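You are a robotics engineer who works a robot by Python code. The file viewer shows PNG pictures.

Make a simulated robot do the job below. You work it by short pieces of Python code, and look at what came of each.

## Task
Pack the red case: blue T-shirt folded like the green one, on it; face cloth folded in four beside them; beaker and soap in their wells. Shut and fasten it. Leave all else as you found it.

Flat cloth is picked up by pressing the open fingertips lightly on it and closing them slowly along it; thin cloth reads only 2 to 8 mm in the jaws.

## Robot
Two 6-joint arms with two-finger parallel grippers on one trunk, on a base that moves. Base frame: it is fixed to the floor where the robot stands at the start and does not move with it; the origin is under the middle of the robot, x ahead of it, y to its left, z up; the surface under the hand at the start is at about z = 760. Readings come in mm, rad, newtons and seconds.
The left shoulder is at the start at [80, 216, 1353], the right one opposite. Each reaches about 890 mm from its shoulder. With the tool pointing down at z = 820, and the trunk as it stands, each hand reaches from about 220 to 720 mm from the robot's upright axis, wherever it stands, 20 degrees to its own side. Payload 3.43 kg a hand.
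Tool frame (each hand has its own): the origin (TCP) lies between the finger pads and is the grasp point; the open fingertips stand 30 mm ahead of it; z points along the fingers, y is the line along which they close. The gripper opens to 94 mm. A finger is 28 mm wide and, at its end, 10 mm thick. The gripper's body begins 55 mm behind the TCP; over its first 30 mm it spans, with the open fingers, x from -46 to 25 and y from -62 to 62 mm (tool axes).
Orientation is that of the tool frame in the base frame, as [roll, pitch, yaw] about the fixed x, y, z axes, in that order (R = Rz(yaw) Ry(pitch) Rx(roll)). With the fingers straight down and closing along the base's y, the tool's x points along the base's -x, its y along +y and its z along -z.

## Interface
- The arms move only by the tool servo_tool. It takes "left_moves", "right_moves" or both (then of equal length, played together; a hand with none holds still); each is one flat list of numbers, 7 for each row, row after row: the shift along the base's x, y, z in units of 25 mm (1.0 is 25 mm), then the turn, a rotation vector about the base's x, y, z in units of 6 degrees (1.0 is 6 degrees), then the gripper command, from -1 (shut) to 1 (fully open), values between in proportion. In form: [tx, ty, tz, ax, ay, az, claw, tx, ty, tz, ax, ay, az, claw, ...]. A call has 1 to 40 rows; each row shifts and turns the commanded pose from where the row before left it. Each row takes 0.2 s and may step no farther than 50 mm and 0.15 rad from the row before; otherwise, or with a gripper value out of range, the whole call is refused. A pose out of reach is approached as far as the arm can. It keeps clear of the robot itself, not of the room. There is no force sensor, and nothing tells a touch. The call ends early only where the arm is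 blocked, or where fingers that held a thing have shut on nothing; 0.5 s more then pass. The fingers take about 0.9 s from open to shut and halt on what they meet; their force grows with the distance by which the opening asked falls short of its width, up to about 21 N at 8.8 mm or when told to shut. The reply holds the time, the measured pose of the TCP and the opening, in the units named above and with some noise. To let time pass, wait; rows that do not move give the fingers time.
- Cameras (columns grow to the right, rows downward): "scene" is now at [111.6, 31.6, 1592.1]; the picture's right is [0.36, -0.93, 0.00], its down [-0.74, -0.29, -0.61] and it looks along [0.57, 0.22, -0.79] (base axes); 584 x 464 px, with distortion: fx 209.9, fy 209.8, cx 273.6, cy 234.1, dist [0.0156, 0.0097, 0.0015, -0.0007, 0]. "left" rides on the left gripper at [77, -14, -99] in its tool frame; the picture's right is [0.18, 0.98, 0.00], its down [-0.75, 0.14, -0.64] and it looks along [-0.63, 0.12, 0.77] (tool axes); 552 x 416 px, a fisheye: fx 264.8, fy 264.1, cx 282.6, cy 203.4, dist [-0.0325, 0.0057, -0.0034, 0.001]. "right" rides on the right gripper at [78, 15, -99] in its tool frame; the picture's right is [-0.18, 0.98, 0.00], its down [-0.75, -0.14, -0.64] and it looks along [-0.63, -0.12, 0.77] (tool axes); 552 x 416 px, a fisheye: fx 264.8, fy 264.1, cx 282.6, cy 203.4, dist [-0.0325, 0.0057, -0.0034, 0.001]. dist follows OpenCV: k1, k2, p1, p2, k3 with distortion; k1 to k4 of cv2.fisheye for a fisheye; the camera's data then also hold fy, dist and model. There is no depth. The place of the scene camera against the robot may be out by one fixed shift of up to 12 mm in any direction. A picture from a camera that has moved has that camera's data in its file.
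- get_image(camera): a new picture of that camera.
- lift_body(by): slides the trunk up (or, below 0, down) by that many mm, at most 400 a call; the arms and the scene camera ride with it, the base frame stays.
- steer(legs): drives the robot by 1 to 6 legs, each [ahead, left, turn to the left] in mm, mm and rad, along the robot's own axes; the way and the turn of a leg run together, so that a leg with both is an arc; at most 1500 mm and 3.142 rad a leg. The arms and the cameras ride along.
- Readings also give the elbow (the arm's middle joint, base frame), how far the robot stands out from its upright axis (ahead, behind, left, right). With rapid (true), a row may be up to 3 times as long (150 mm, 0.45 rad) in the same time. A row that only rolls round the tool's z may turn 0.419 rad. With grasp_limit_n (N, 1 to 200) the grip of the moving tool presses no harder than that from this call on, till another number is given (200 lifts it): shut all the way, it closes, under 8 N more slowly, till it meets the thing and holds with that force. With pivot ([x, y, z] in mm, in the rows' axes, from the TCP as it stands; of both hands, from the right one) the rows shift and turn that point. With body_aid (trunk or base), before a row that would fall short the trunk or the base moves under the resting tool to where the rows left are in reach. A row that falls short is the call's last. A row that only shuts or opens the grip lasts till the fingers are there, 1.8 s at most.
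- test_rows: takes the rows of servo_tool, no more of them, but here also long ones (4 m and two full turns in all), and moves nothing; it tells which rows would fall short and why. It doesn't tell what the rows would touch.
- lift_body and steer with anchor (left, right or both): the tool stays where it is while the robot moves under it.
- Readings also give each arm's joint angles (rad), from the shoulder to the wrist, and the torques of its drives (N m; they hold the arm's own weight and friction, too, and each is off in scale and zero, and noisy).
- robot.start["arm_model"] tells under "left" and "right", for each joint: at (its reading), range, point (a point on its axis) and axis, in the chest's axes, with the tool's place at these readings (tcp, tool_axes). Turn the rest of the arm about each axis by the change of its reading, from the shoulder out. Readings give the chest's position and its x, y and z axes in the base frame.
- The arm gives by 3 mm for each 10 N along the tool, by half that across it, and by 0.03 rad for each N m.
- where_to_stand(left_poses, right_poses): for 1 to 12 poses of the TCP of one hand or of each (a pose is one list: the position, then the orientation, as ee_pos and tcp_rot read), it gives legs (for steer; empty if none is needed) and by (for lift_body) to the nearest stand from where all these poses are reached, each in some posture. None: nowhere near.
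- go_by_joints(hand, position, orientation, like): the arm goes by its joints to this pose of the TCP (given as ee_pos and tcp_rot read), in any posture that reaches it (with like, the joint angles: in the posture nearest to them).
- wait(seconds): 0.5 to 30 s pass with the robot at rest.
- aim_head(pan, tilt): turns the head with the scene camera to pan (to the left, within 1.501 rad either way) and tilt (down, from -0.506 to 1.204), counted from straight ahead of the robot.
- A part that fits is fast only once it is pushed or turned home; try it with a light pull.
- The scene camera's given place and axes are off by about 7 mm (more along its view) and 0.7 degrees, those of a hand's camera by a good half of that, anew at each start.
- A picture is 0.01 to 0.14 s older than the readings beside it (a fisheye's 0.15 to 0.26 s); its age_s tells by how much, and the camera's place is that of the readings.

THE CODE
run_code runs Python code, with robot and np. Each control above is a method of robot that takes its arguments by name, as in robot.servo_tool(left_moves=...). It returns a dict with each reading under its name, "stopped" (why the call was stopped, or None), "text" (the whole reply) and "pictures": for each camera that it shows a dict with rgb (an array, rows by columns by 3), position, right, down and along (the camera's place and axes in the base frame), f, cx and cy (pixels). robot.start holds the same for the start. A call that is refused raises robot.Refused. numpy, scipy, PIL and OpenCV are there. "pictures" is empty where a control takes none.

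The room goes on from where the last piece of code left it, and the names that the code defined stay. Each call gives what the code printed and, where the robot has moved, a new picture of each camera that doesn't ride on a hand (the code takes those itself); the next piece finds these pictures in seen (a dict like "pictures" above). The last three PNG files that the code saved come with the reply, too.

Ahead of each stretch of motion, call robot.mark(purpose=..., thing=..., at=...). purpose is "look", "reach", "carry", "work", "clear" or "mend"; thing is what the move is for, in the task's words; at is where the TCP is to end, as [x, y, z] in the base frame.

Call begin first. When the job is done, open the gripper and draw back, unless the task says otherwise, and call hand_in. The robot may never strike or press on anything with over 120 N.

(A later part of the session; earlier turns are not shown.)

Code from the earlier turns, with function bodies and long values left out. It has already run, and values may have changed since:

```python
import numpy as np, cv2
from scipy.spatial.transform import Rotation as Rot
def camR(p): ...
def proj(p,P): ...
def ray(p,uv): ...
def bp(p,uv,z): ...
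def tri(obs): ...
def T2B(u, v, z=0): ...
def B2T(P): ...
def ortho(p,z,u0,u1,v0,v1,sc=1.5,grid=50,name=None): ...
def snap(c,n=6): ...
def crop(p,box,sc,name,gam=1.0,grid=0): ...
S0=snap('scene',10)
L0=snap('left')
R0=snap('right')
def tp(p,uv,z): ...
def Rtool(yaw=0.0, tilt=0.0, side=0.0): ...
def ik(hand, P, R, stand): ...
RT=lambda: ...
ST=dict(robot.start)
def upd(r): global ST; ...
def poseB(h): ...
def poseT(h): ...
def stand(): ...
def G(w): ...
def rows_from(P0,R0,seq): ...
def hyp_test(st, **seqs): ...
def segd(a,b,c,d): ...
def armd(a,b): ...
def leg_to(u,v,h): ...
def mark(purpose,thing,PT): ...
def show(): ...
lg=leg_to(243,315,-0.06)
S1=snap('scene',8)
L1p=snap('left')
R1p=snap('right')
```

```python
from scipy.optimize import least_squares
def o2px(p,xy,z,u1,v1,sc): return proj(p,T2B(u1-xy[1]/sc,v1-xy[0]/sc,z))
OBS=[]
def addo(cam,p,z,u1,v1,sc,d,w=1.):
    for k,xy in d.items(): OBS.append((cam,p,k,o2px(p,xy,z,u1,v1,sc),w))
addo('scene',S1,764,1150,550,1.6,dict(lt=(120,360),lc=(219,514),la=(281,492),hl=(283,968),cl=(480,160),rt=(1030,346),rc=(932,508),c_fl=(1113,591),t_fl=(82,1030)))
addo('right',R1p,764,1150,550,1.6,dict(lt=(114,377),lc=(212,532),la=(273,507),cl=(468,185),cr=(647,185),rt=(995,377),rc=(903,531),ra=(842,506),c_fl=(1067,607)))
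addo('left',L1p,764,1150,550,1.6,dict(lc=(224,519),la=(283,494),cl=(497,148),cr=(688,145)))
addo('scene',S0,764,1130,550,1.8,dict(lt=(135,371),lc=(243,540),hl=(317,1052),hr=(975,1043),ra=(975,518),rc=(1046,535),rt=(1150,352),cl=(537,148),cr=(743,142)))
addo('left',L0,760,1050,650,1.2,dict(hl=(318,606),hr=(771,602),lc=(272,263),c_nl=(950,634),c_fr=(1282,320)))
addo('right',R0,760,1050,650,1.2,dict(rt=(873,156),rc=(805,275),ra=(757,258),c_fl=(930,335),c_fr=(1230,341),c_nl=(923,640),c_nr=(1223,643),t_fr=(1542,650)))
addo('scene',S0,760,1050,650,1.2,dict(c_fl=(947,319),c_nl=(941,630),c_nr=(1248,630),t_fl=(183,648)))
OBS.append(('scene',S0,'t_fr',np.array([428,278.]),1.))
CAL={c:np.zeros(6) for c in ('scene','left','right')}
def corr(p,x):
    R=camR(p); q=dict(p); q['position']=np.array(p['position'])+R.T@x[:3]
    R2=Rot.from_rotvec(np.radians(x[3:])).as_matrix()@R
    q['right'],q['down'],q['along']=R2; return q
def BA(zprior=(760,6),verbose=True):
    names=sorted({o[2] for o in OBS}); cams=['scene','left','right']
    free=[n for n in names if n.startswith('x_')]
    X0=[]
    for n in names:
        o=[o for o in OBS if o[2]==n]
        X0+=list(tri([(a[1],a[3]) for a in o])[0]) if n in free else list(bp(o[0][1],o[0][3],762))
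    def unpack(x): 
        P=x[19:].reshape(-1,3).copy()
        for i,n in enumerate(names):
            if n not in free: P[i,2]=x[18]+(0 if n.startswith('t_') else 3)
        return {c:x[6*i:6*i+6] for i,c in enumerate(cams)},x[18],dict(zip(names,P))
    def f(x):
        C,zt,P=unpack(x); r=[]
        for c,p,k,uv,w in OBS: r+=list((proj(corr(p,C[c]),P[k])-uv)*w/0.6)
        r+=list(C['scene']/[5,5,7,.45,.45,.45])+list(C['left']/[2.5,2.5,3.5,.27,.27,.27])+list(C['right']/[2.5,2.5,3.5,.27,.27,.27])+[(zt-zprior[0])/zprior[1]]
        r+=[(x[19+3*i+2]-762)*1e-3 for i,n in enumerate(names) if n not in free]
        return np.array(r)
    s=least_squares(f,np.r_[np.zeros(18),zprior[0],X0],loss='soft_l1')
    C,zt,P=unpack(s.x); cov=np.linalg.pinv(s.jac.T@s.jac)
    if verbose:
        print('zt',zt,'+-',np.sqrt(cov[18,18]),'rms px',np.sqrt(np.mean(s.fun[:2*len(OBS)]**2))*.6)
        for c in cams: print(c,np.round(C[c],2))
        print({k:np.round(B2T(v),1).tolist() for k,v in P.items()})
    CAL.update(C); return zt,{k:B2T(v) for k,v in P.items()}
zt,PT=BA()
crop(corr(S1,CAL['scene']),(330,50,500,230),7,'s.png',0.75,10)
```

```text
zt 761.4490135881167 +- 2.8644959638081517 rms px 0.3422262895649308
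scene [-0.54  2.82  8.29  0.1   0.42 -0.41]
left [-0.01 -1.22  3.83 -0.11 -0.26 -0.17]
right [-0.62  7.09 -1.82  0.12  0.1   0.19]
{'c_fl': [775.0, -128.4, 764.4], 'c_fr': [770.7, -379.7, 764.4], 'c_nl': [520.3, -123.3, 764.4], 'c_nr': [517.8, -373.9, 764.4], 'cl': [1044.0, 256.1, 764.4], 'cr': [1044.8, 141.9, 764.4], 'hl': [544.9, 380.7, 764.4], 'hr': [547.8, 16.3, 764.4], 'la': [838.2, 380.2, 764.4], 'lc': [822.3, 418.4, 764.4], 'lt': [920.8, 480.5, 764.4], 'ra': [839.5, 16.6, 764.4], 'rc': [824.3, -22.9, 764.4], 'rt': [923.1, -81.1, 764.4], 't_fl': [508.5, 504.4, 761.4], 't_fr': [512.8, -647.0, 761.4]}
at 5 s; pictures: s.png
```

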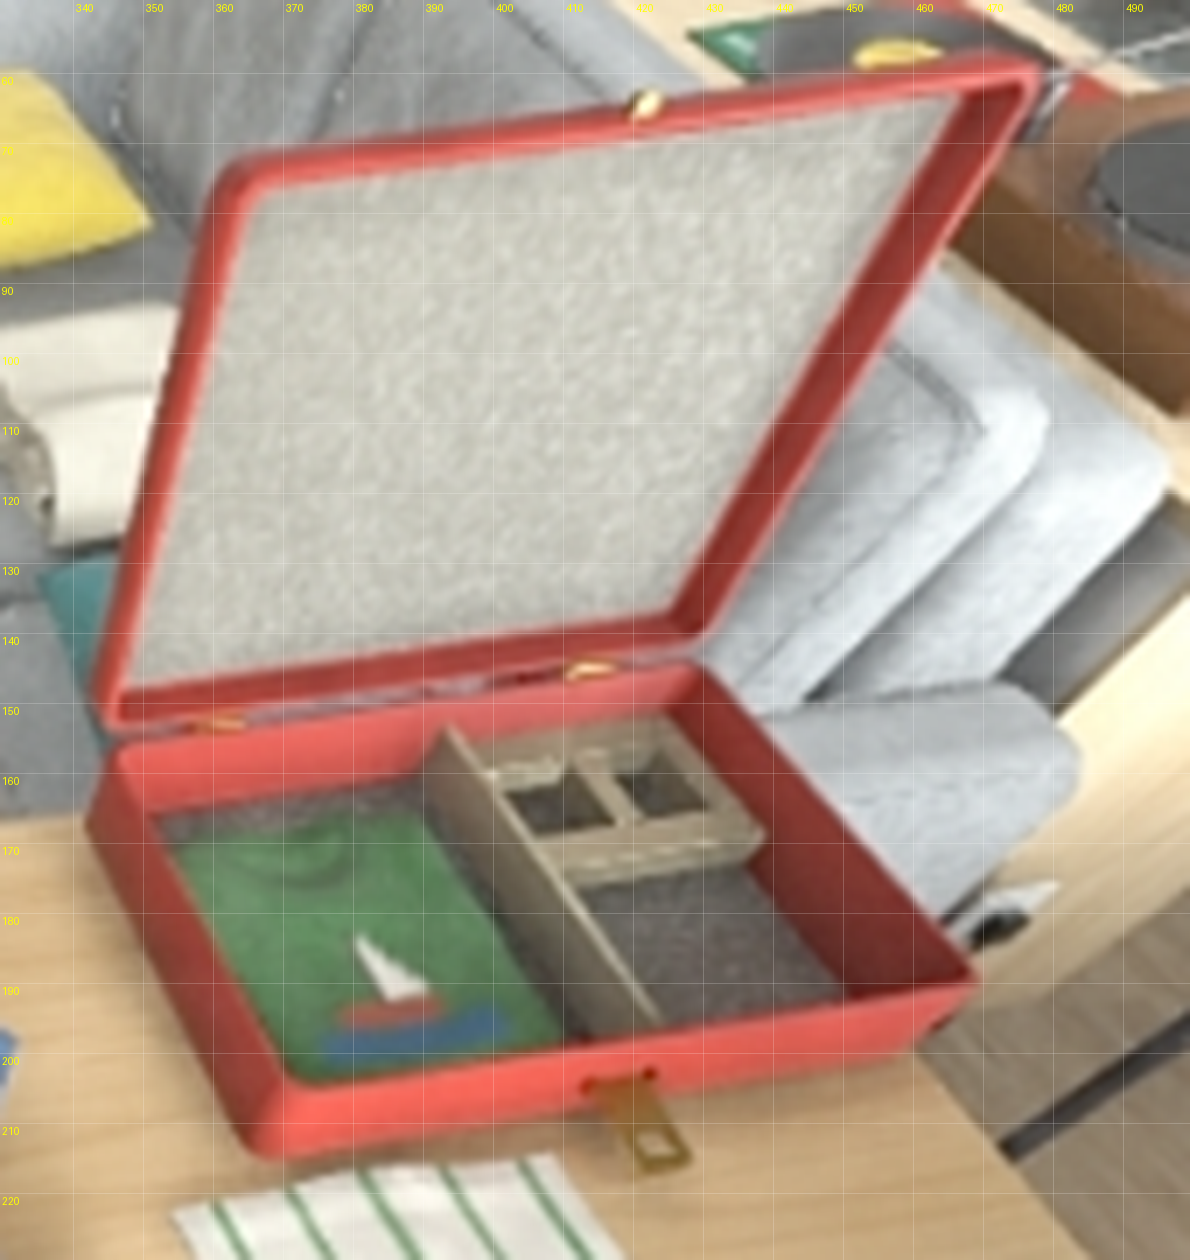

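```python
from scipy.interpolate import PchipInterpolator, CubicHermiteSpline
D0=np.diag([-1.,1,-1])
def params(R,near_yaw=0):
    y,t,s=Rot.from_matrix(R@D0).as_euler('ZYX',degrees=True)
    y=(y-near_yaw+180)%360-180+near_yaw
    return [y,-t,s]
CMD={}
def resync(h,w=None,yaw0=None):
    P,R=poseT(h); old=CMD.get(h)
    CMD[h]=np.r_[P,params(R,yaw0 if yaw0 is not None else (old[3] if old is not None else 0)),w if w is not None else (old[6] if old is not None else 94)]
resync('left');resync('right')
def RF(k): return Rtool(k[3],k[4],k[5])
def path(h,keys,start=None):
    # keys: list of (row index, [u,v,z,yaw,tilt,side,w])
    t=np.array([0]+[k[0] for k in keys],float); X=np.array([CMD[h] if start is None else start]+[k[1] for k in keys],float)
    d=PchipInterpolator(t,X).derivative()(t); d[0]*=0.35; d[-1]*=0.2
    Y=CubicHermiteSpline(t,X,d)(np.arange(1,int(t[-1])+1))
    Y[:,6]=np.interp(np.arange(1,int(t[-1])+1),t,X[:,6])
    return Y
def torows(h,Y):
    k=CMD[h]; return rows_from(T2B(*k[:3]),RT()@RF(k),[(T2B(*y[:3]),RT()@RF(y),y[6]) for y in Y])
def check(**Ys):
    st=stand(); ks={}
    for h,Y in Ys.items():
        ks[h]=[ik(h,y[:3],RF(y),st) for y in Y]; r=np.array(torows(h,Y)).reshape(-1,7)
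        print(h,'n',len(Y),'bad',[i+1 for i,k in enumerate(ks[h]) if not k['ok']],'Dmax',round(max(k['D'] for k in ks[h])),'step',round(25*np.linalg.norm(r[:,:3],axis=1).max(),1),'rot',round(np.radians(6)*np.linalg.norm(r[:,3:6],axis=1).max(),3),'q6',round(min(k['q'][5] for k in ks[h] if 'q' in k),3))
    t=robot.test_rows(**{h+'_moves':torows(h,Y) for h,Y in Ys.items()})['text']; print(t); return t.startswith('every row')
def go(opts={},**Ys):
    r=robot.servo_tool(**{h+'_moves':torows(h,Y) for h,Y in Ys.items()},**opts); upd(r)
    for h,Y in Ys.items(): CMD[h]=np.array(Y[-1],float)
    if r['stopped']: print('STOPPED',r['stopped'])
    for h in Ys:
        P,R=poseT(h); print(h,'at',np.round(P,1),'err',np.round(P-CMD[h][:3],1),'ang',np.round(params(R,CMD[h][3]),1),'gap',ST[h+'_finger_gap'],'tq',ST[h+'_joint torques'])
    return r
def cam(c,n=4): return corr(snap(c,n),CAL[c])
YL=path('left',[(10,[917,432,815,0,12,0,45])])
YR=path('right',[(5,[715,262,850,0,14,0,70]),(10,[572,352,815,0,0,0,42])])
if check(left=YL,right=YR):
    mark('reach','blue T-shirt',[917,432,795])
    go(left=YL,right=YR)
    L2p=snap('left');R2p=snap('right')
    crop(L2p,(0,0,552,416),2,'l.png');crop(R2p,(0,0,552,416),2,'r.png')
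```

```text
left n 10 bad [] Dmax 629 step 42.4 rot 0.029 q6 -1.985
right n 10 bad [] Dmax 561 step 43.1 rot 0.068 q6 -1.952
every row is in reach
left at [916.7 432.1 814.5] err [-0.3  0.1 -0.5] ang [ 0.1 11.9 -0.2] gap 45.3 tq [-0.47, 18.04, -0.12, 8.37, 0.08, 0.11, -0.07]
right at [571.6 351.7 814.7] err [-0.4 -0.3 -0.3] ang [ 0.1  0.2 -0.1] gap 42.1 tq [0.54, 10.47, 0.26, 7.15, 0.04, 0.12, -0.2]
at 8 s; pictures: scene, l.png, r.png
```

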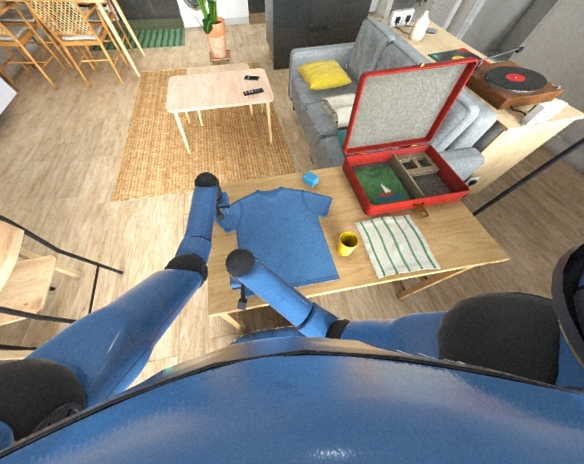

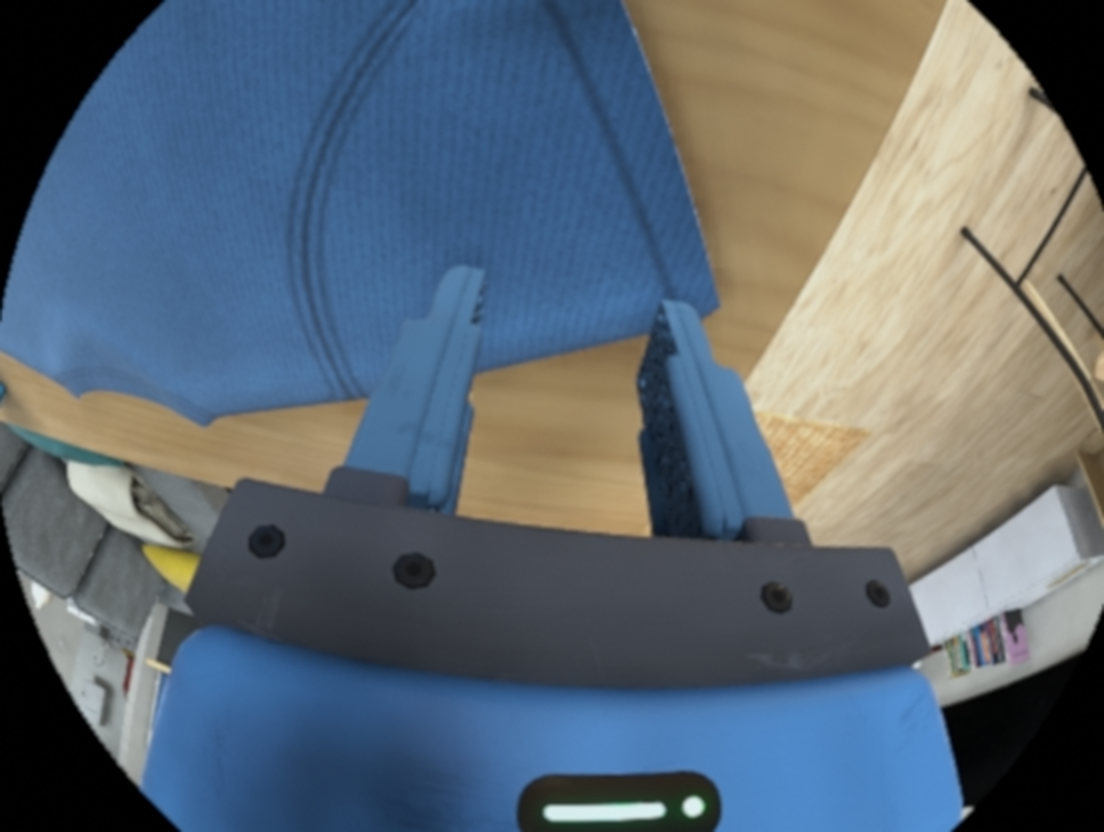

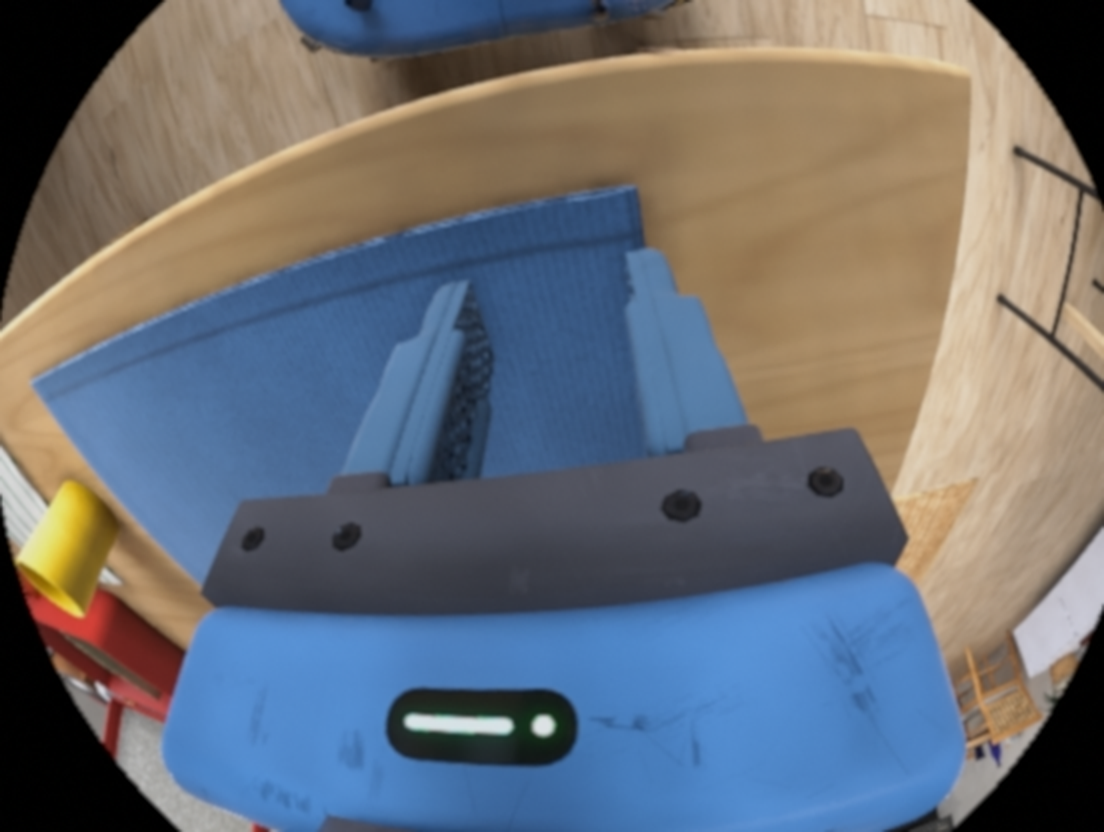

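```python
def addp(cam,p,d,sc=2,w=1.):
    for k,xy in d.items(): OBS.append((cam,p,k,(np.array(xy,float)+.5)/sc-.5,w))
addp('left',L2p,dict(lt=(719,305),cl=(207,426),cr=(79,398)))
addp('right',R2p,dict(hl=(637,186),hr=(33,381),t_fl=(971,73)))
zt,PT=BA()
def toolpts(h,pts):
    P,R=poseB(h); return np.array(pts,float)@R.T+P
for h,p in (('left',L2p),('right',R2p)):
    g=ST[h+'_finger_gap']/2
    pts=toolpts(h,[[14,-g,30],[14,g,30],[14,-g-10,30],[14,g+10,30],[-14,-g,30],[-14,g,30]])
    print(h,np.round((proj(p,pts)+.5)*2).tolist(),np.round((proj(corr(p,CAL[h]),pts)+.5)*2).tolist())
```

```text
zt 761.576196569987 +- 2.30397385563991 rms px 0.44967020412976916
scene [-1.26  2.23  7.07  0.03  0.36 -0.33]
left [-0.67 -0.07  4.57  0.01 -0.32 -0.11]
right [ 1.36  8.34 -1.58  0.3   0.28  0.29]
{'c_fl': [777.2, -129.5, 764.6], 'c_fr': [774.2, -380.8, 764.6], 'c_nl': [522.6, -123.9, 764.6], 'c_nr': [520.1, -374.8, 764.6], 'cl': [1047.2, 257.0, 764.6], 'cr': [1048.2, 142.2, 764.6], 'hl': [546.6, 379.6, 764.6], 'hr': [549.7, 15.7, 764.6], 'la': [840.5, 380.4, 764.6], 'lc': [824.5, 418.4, 764.6], 'lt': [923.2, 480.6, 764.6], 'ra': [841.8, 15.9, 764.6], 'rc': [826.6, -23.8, 764.6], 'rt': [926.0, -82.2, 764.6], 't_fl': [508.5, 504.7, 761.6], 't_fr': [515.1, -650.2, 761.6]}
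left [[499.0, 267.0], [661.0, 294.0], [462.0, 262.0], [694.0, 301.0], [488.0, 351.0], [636.0, 373.0]] [[496.0, 263.0], [663.0, 291.0], [458.0, 258.0], [697.0, 298.0], [485.0, 350.0], [637.0, 373.0]]
right [[477.0, 303.0], [629.0, 277.0], [443.0, 310.0], [666.0, 272.0], [503.0, 382.0], [641.0, 361.0]] [[477.0, 273.0], [626.0, 247.0], [444.0, 280.0], [662.0, 242.0], [502.0, 353.0], [638.0, 332.0]]
at 8 s; pictures: none, as the robot has not moved
```

```python
def K(h,**kw):
    k=CMD[h].copy(); idx=dict(u=0,v=1,z=2,yaw=3,tilt=4,side=5,w=6)
    for n,x in kw.items():
        if n.startswith('d'): k[idx[n[1:]]]+=x
        else: k[idx[n]]=x
    return k
YL=path('left',[(2,K('left',z=801)),(5,K('left',z=794.5))])
YR=path('right',[(2,K('right',z=799)),(5,K('right',z=792,v=351))])
go(left=YL,right=YR)
L3p=snap('left',2);R3p=snap('right',2)
crop(L3p,(150,60,420,260),4,'l.png');crop(R3p,(150,60,420,260),4,'r.png')
```

```text
left at [917.1 432.3 794.9] err [0.1 0.3 0.4] ang [ 0.1 11.9 -0.2] gap 45.3 tq [-0.63, 17.78, -0.1, 8.04, 0.01, 0.04, -0.02]
right at [572.  351.1 792.5] err [-0.   0.1  0.5] ang [ 0.1  0.2 -0.1] gap 42.1 tq [-0.09, 9.84, -0.16, 6.3, -0.08, 0.04, -0.04]
at 9 s; pictures: scene, l.png, r.png
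```

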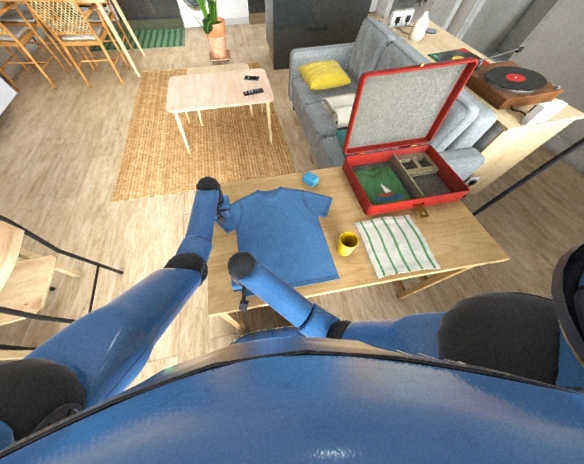

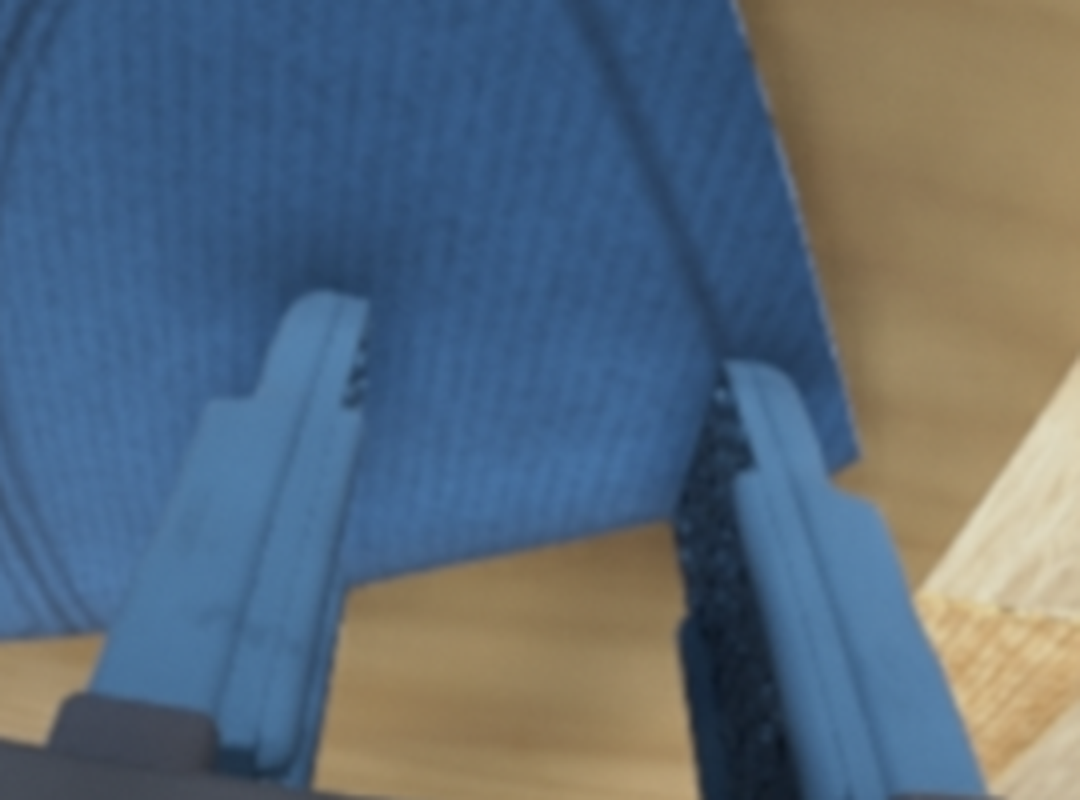

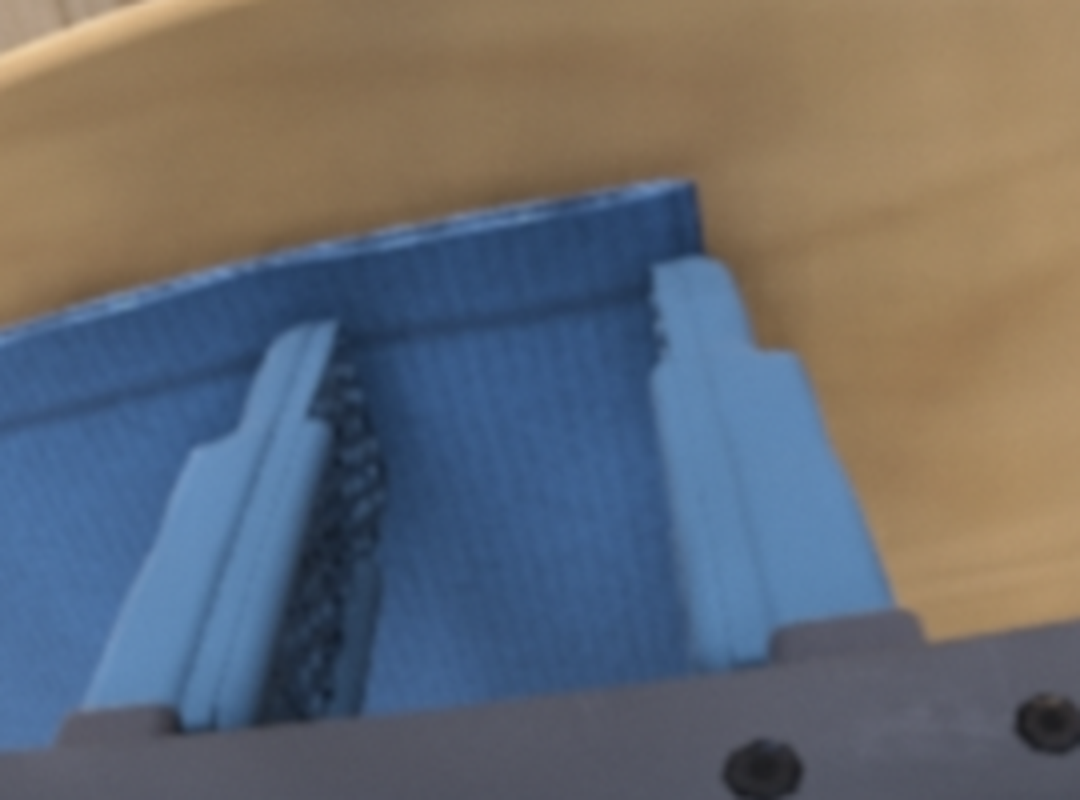

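```python
YL=path('left',[(2,K('left',dz=-2))]);YR=path('right',[(2,K('right',dz=-2))])
go(left=YL,right=YR)
```

```text
left at [917.  432.3 794.2] err [-0.   0.3  1.7] ang [ 0.1 12.  -0.2] gap 45.3 tq [-1.04, 17.0, -0.31, 6.51, 0.03, 0.16, 0.01]
right at [571.9 351.2 792.2] err [-0.1  0.2  2.2] ang [ 0.1  0.2 -0.2] gap 42.1 tq [0.67, 9.27, 0.28, 5.52, 0.04, 0.08, -0.03]
at 10 s; pictures: scene
```

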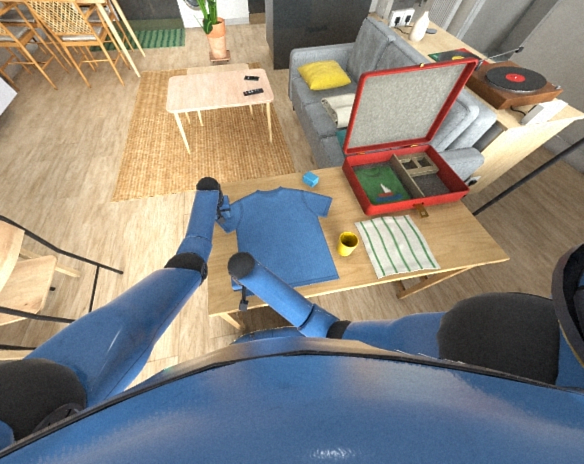

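```python
def pinch(h,inner,n=8,wend=5,dz=0.):
    # close while the finger on side `inner` (unit vector, table axes) stays put
    k=CMD[h].copy(); w0=k[6]; ws=list(np.linspace(w0,13,n-1)[1:])+[0,0]; Y=[]
    prev=[w0]+ws
    for i,w in enumerate(ws):
        y=k.copy(); y[6]=w; y[:2]+=np.array(inner)*(w0-max(prev[i],wend))/2; y[2]+=dz*(i+1)/len(ws); Y.append(y)
    return np.array(Y)
YL=pinch('left',(0,-1));YR=pinch('right',(0,-1))
mark('work','blue T-shirt',[917,412,793])
go(left=YL,right=YR)
L3p=snap('left',2);R3p=snap('right',2)
crop(L3p,(100,0,450,280),3,'l.png');crop(R3p,(100,0,450,280),3,'r.png')
```

```text
left at [917.1 412.9 794.2] err [0.1 0.9 1.7] ang [-0.  11.9  0.1] gap 4.4 tq [-1.44, 16.55, -0.11, 6.35, 0.32, 0.04, -0.01]
right at [572.1 332.6 792.4] err [0.1 0.1 2.4] ang [-0.   0.1  0.1] gap 5.8 tq [0.93, 7.09, 0.08, 5.24, -0.28, -0.33, -0.05]
at 12 s; pictures: scene, l.png, r.png
```

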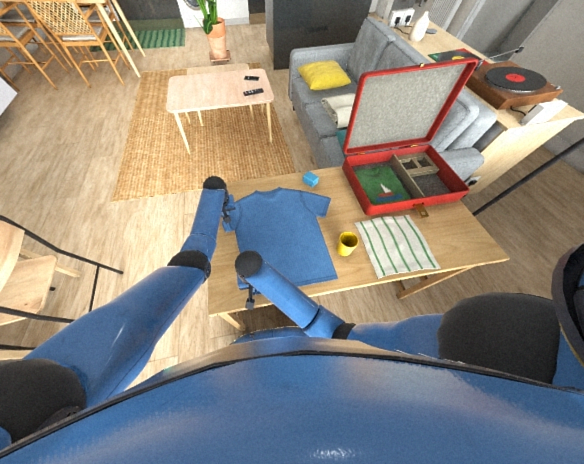

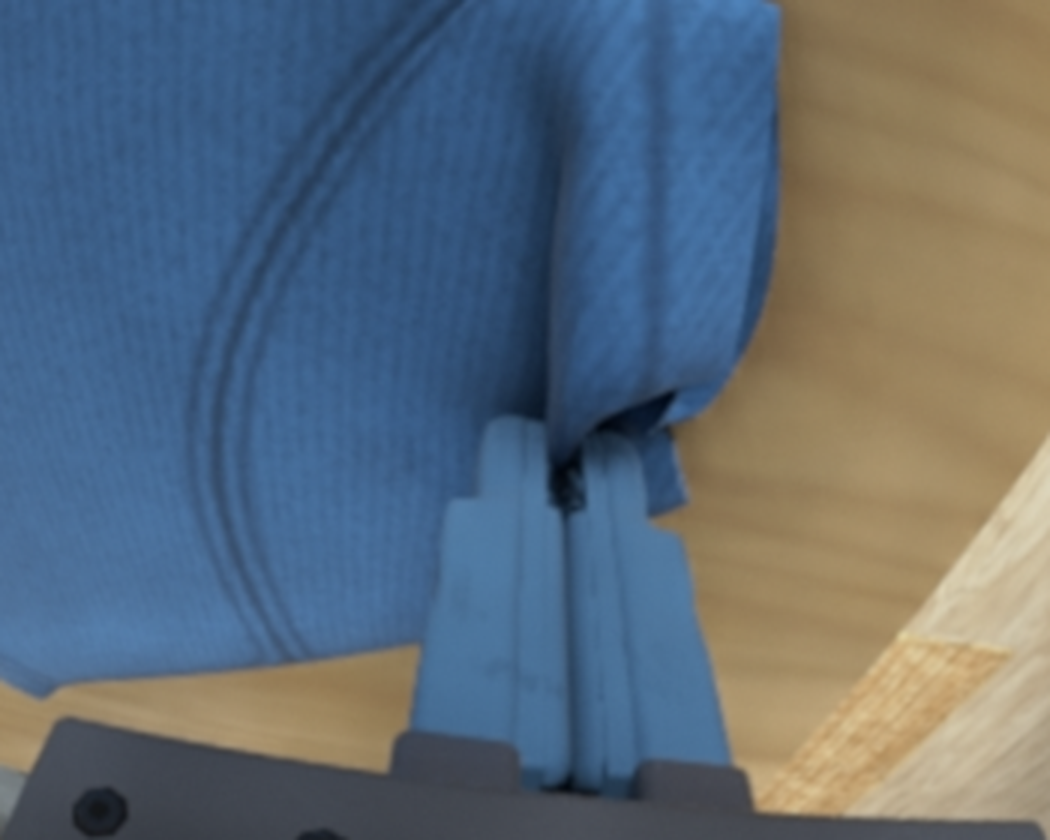

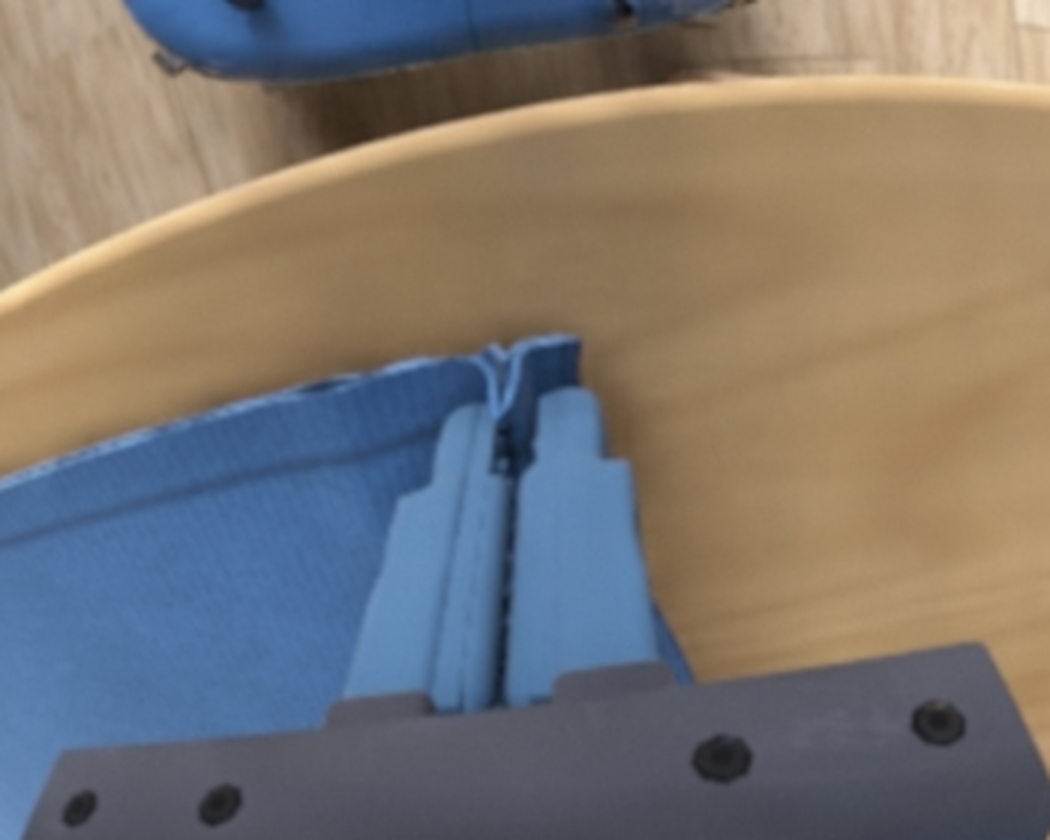

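```python
S2=cam('scene',6)
ortho(S2,764,480,1150,-300,550,1.6,name='s.png')
ortho(corr(L3p,CAL['left']),764,780,1080,100,520,3,name='l.png')
ortho(corr(R3p,CAL['right']),764,480,780,-20,420,3,name='r.png')
```

```text
at 12 s; pictures: s.png, l.png, r.png
```

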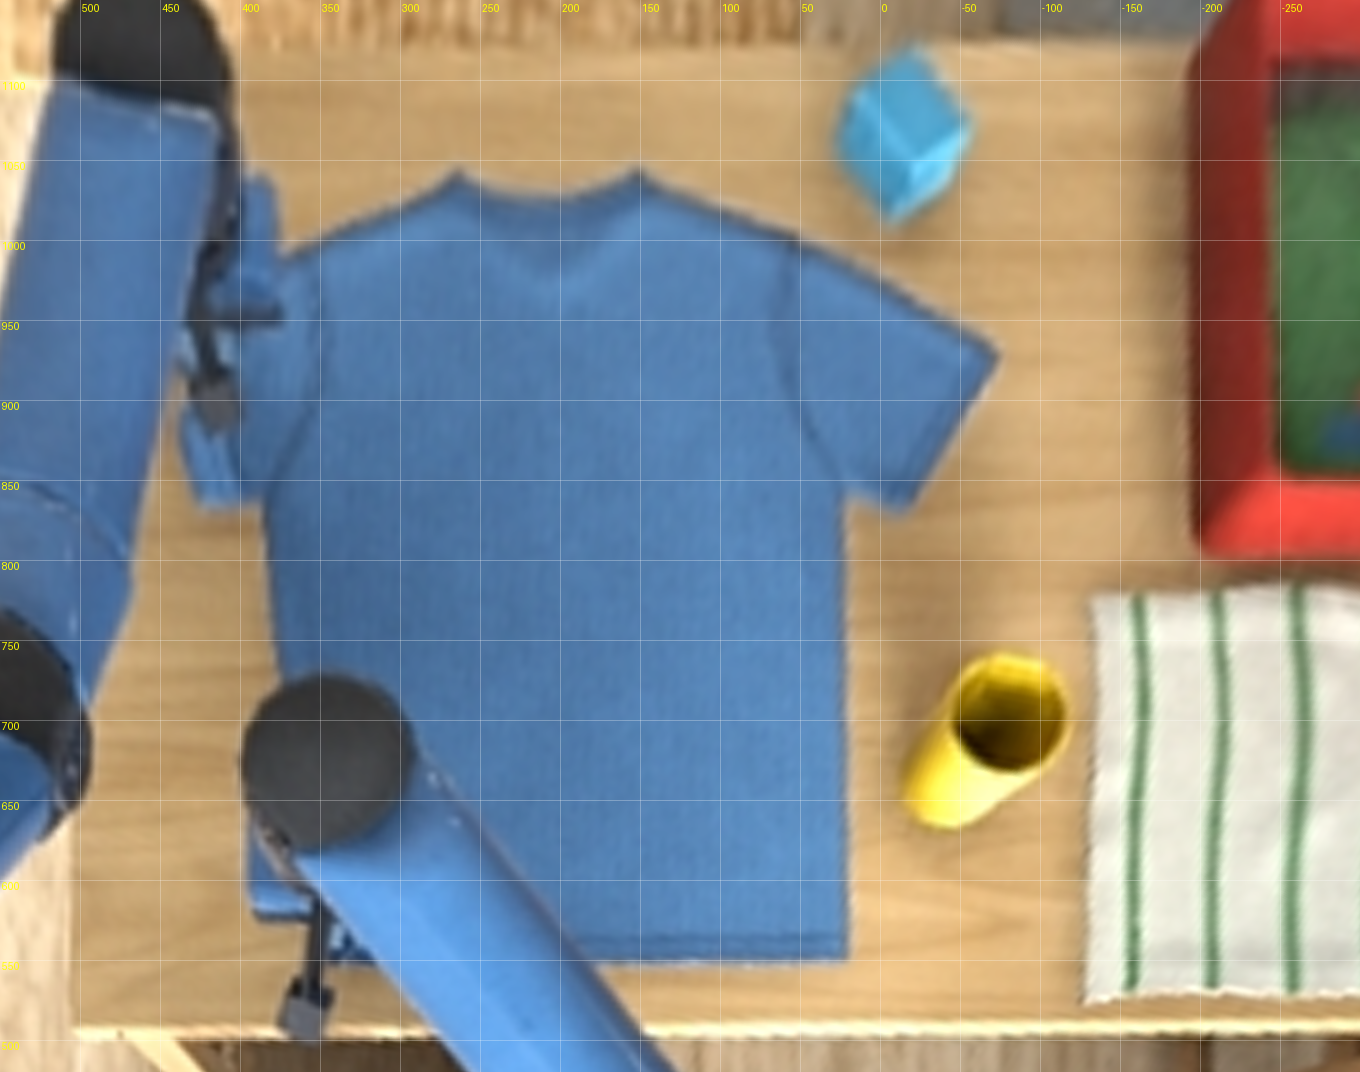

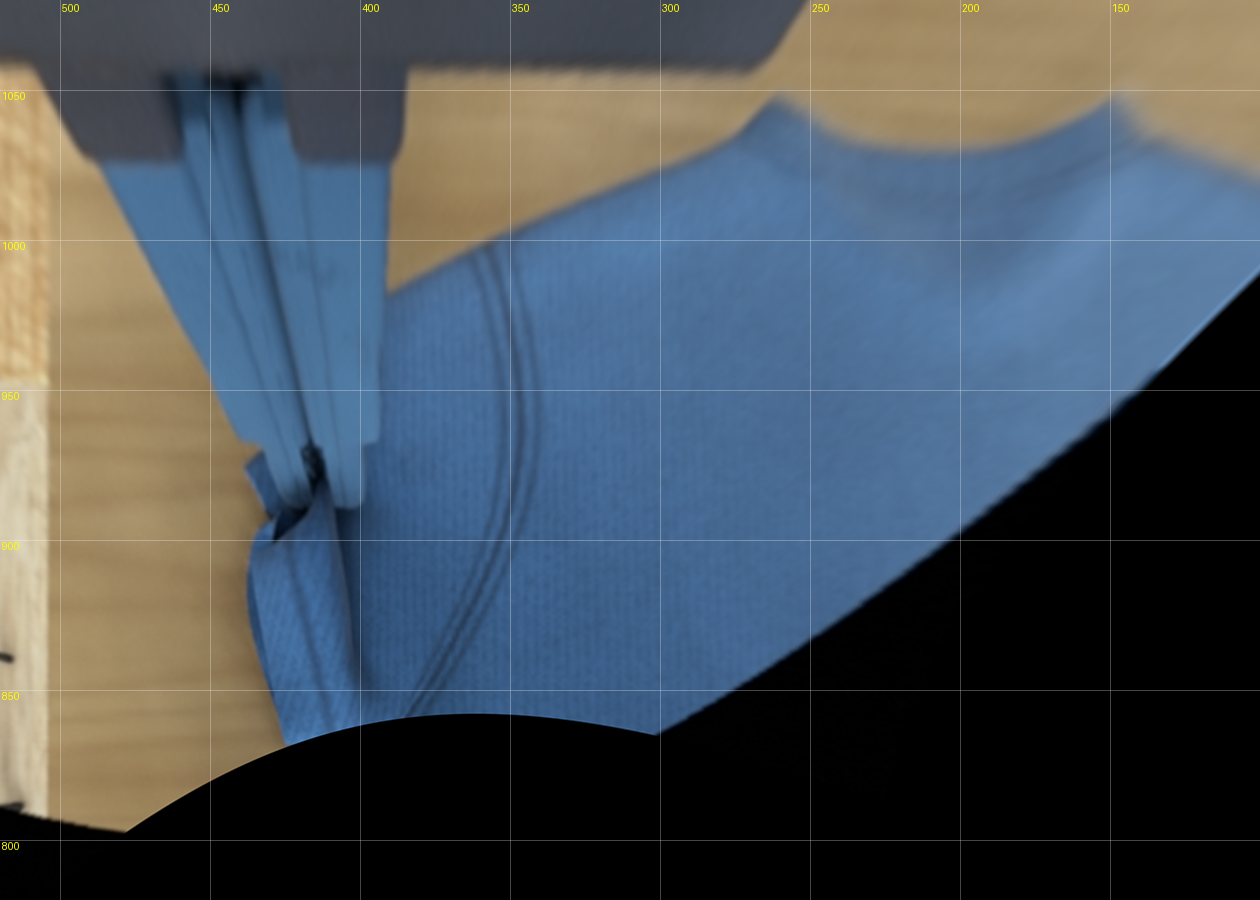

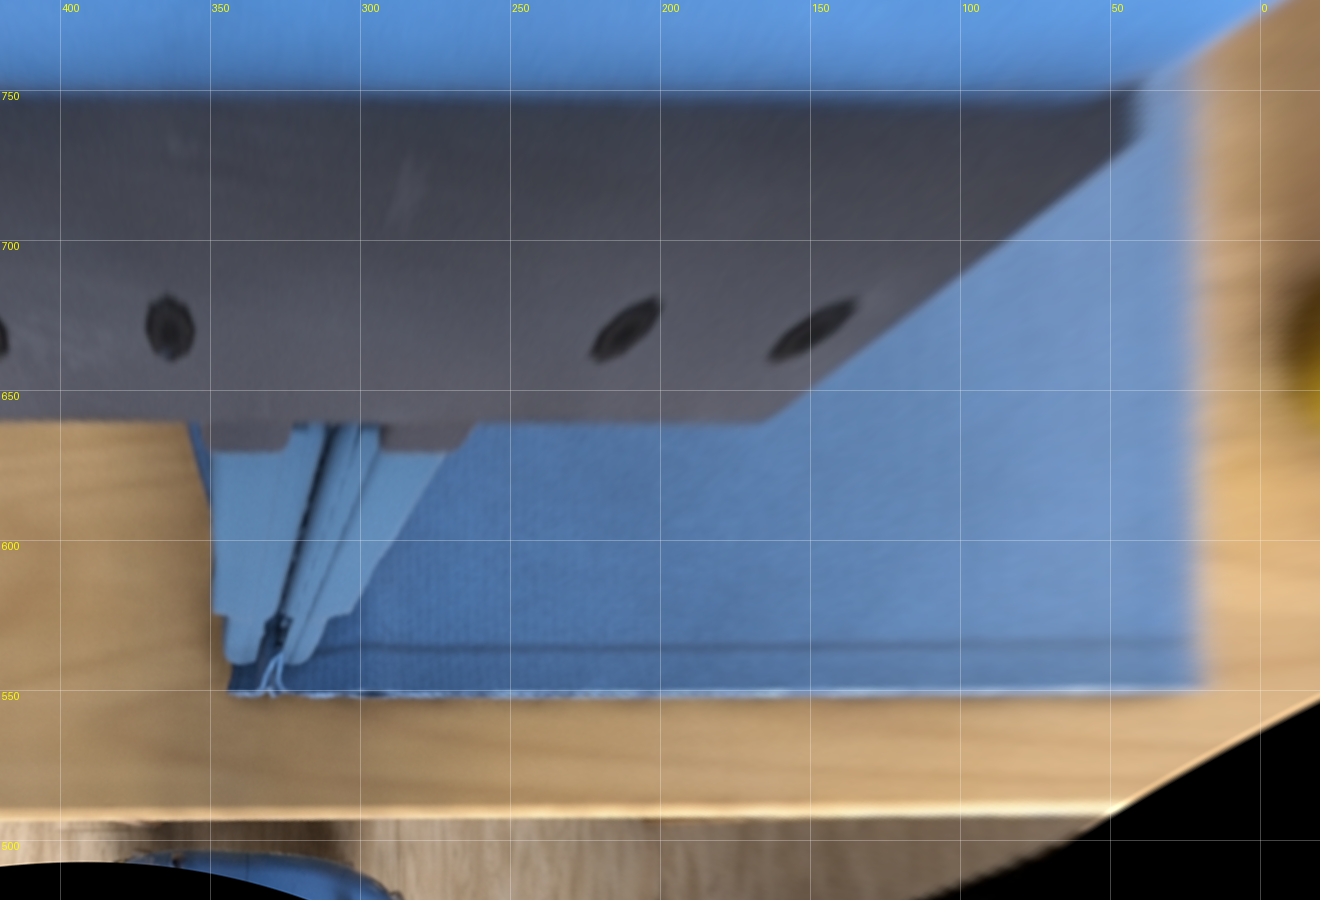

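```python
def tipkey(tip,yaw,tilt,side,w):
    R=Rtool(yaw,tilt,side); return np.r_[np.array(tip,float)-30*R[:,2],yaw,tilt,side,w]
def tipof(k): return k[:3]+30*RF(k)[:,2]
n=14; s=np.arange(1,n+1)/n; e=0.5*s+0.5*(3*s*s-2*s**3); th=np.pi*e
tl=tipof(CMD['left']); tr=tipof(CMD['right']); print(tl,tr)
YL=np.array([tipkey([tl[0]+2*x,302.5+109.5*np.cos(a),tl[2]+16*x+82*np.sin(a)],0,12+15*x,0,0) for x,a in zip(e,th)])
YR=np.array([tipkey([tr[0],302+30.5*np.cos(a),tr[2]+19*x+19*np.sin(a)],0,0,44*x,0) for x,a in zip(e,th)])
if check(left=YL,right=YR):
    mark('work','blue T-shirt',YL[-1][:3])
    go(left=YL,right=YR)
    S2=cam('scene',4);L3p=cam('left',2);R3p=cam('right',2)
    ortho(S2,766,480,1150,-150,550,1.6,name='s.png');crop(L3p,(0,0,552,416),2,'l.png');crop(R3p,(0,0,552,416),2,'r.png')
```

```text
[923.23735072 412.         763.15557198] [572.  332.5 760. ]
left n 14 bad [] Dmax 675 step 30.5 rot 0.023 q6 -1.486
right n 14 bad [] Dmax 477 step 10.5 rot 0.068 q6 -1.798
every row is in reach
left at [911.6 193.2 805.3] err [-0.1  0.2 -0.6] ang [-0.  27.1 -0.1] gap 4.4 tq [-0.67, 21.31, -0.16, 8.03, -0.22, 0.31, -0.06]
right at [572.9 250.  801.2] err [ 0.9 -0.7  0.6] ang [ 0.1 -0.2 43.7] gap 5.1 tq [-0.32, 4.94, -0.54, 7.17, 0.75, -0.07, -0.03]
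at 16 s; pictures: scene, s.png, l.png, r.png
```

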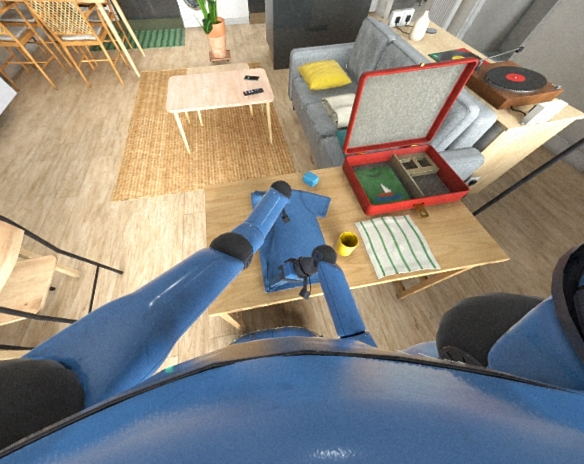

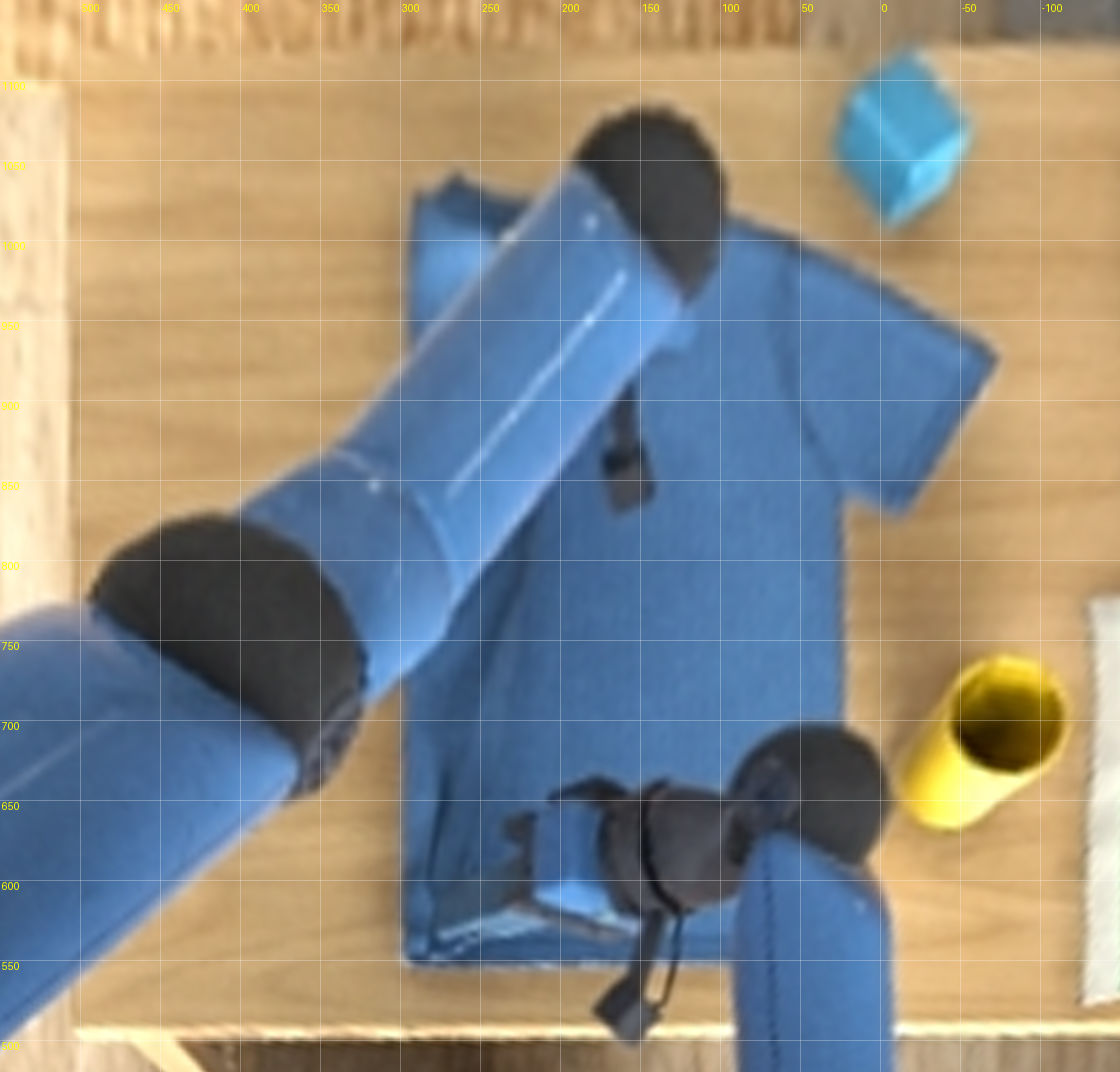

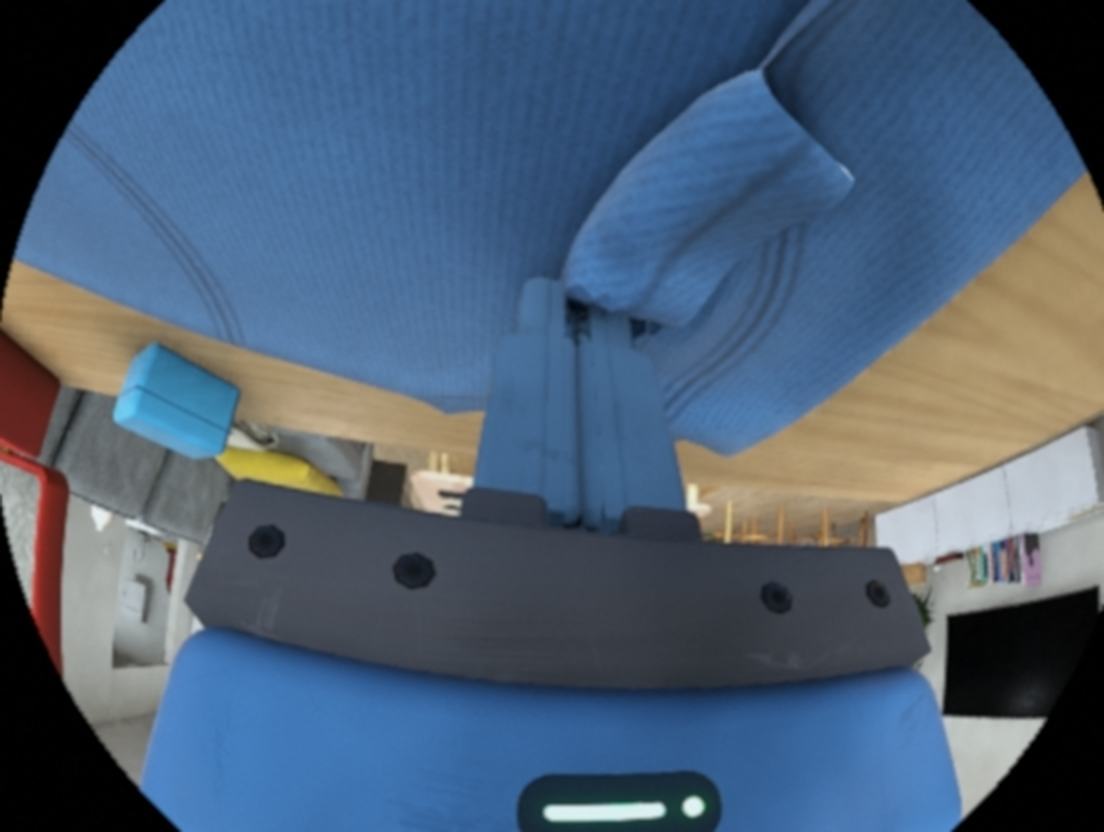

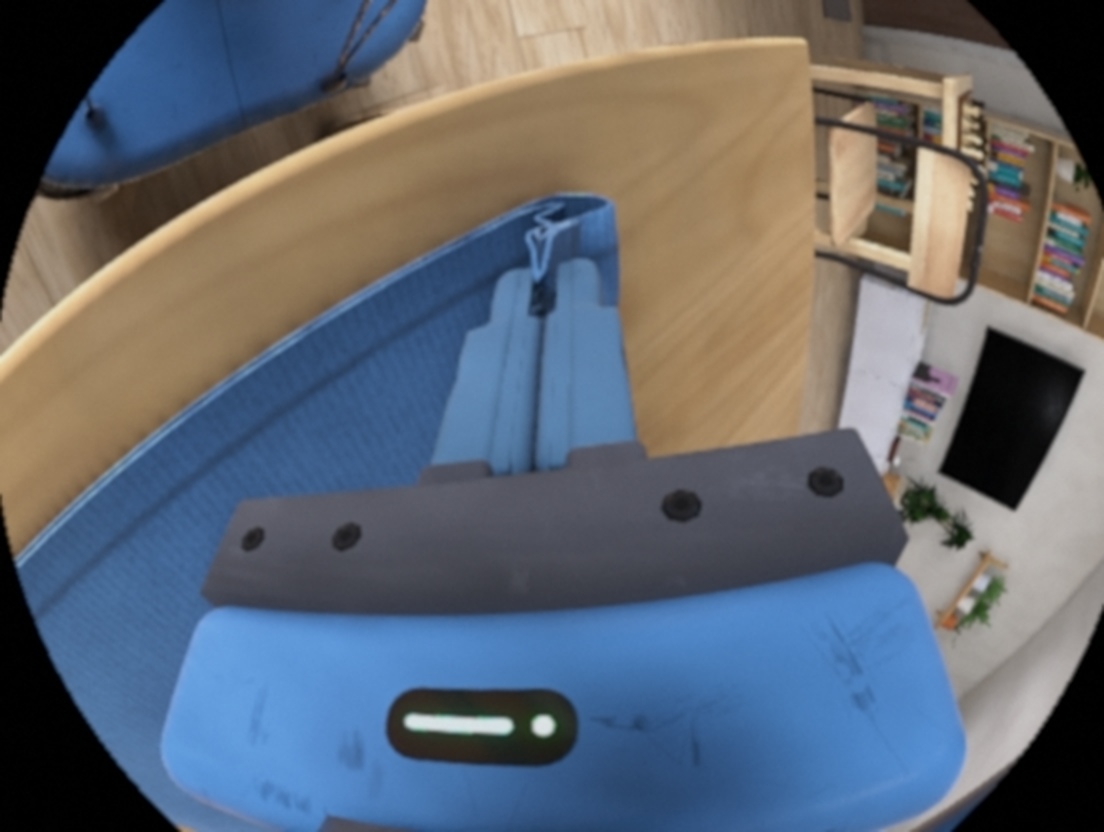

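```python
def tpath(h,keys):
    # keys: (row,[tip u,v,z,yaw,tilt,side,w])
    k=CMD[h]; Y=path(h,keys,start=np.r_[tipof(k),k[3:]])
    return np.array([tipkey(y[:3],*y[3:]) for y in Y])
def lowest(k):
    R=RF(k); g=max(k[6],4)/2
    return min((k[:3]+R@np.array([x,y,30]))[2] for x in (-14,14) for y in (-g-10,g+10))
YL=tpath('left',[(2,[923,192,779,0,27,-1,14]),(5,[921,165,782,0,28,-12,14]),(9,[917,122,785,0,30,-24,14]),(13,[860,150,850,0,30,-15,45])])
YR=tpath('right',[(2,[572,269,778.5,0,0,28,14]),(5,[572,243,773.5,0,0,8,14]),(9,[572,200,772,0,0,0,14]),(13,[572,140,820,0,5,0,42])])
print(np.round([lowest(y) for y in YL],1),np.round([lowest(y) for y in YR],1))
if check(left=YL,right=YR):
    mark('clear','blue T-shirt',YL[-1][:3])
    go(left=YL,right=YR)
    S2=cam('scene',4);L3p=cam('left',2);R3p=cam('right',2)
    ortho(S2,766,480,1150,-150,550,1.6,name='s.png');crop(L3p,(0,0,552,416),2,'l.png');crop(R3p,(0,0,552,416),2,'r.png')
```

```text
[772.6 772.4 772.3 772.3 772.3 771.9 771.4 771.2 772.  781.1 801.5 823.2
 835.7] [770.7 770.5 771.3 771.2 771.1 771.4 771.7 771.9 772.  778.6 793.6 809.5
 818.8]
left n 13 bad [] Dmax 673 step 30.2 rot 0.077 q6 -1.214
right n 13 bad [] Dmax 443 step 24.3 rot 0.159 q6 -1.907
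every row is in reach
Traceback (most recent call last):
  File "code18", line 14, in <module>
    go(left=YL,right=YR)
    ~~^^^^^^^^^^^^^^^^^^
  File "code11", line 30, in go
    r=robot.servo_tool(**{h+'_moves':torows(h,Y) for h,Y in Ys.items()},**opts); upd(r)
Refused: row 2 steps farther than a row can; nothing moved
at 16 s; pictures: scene
```

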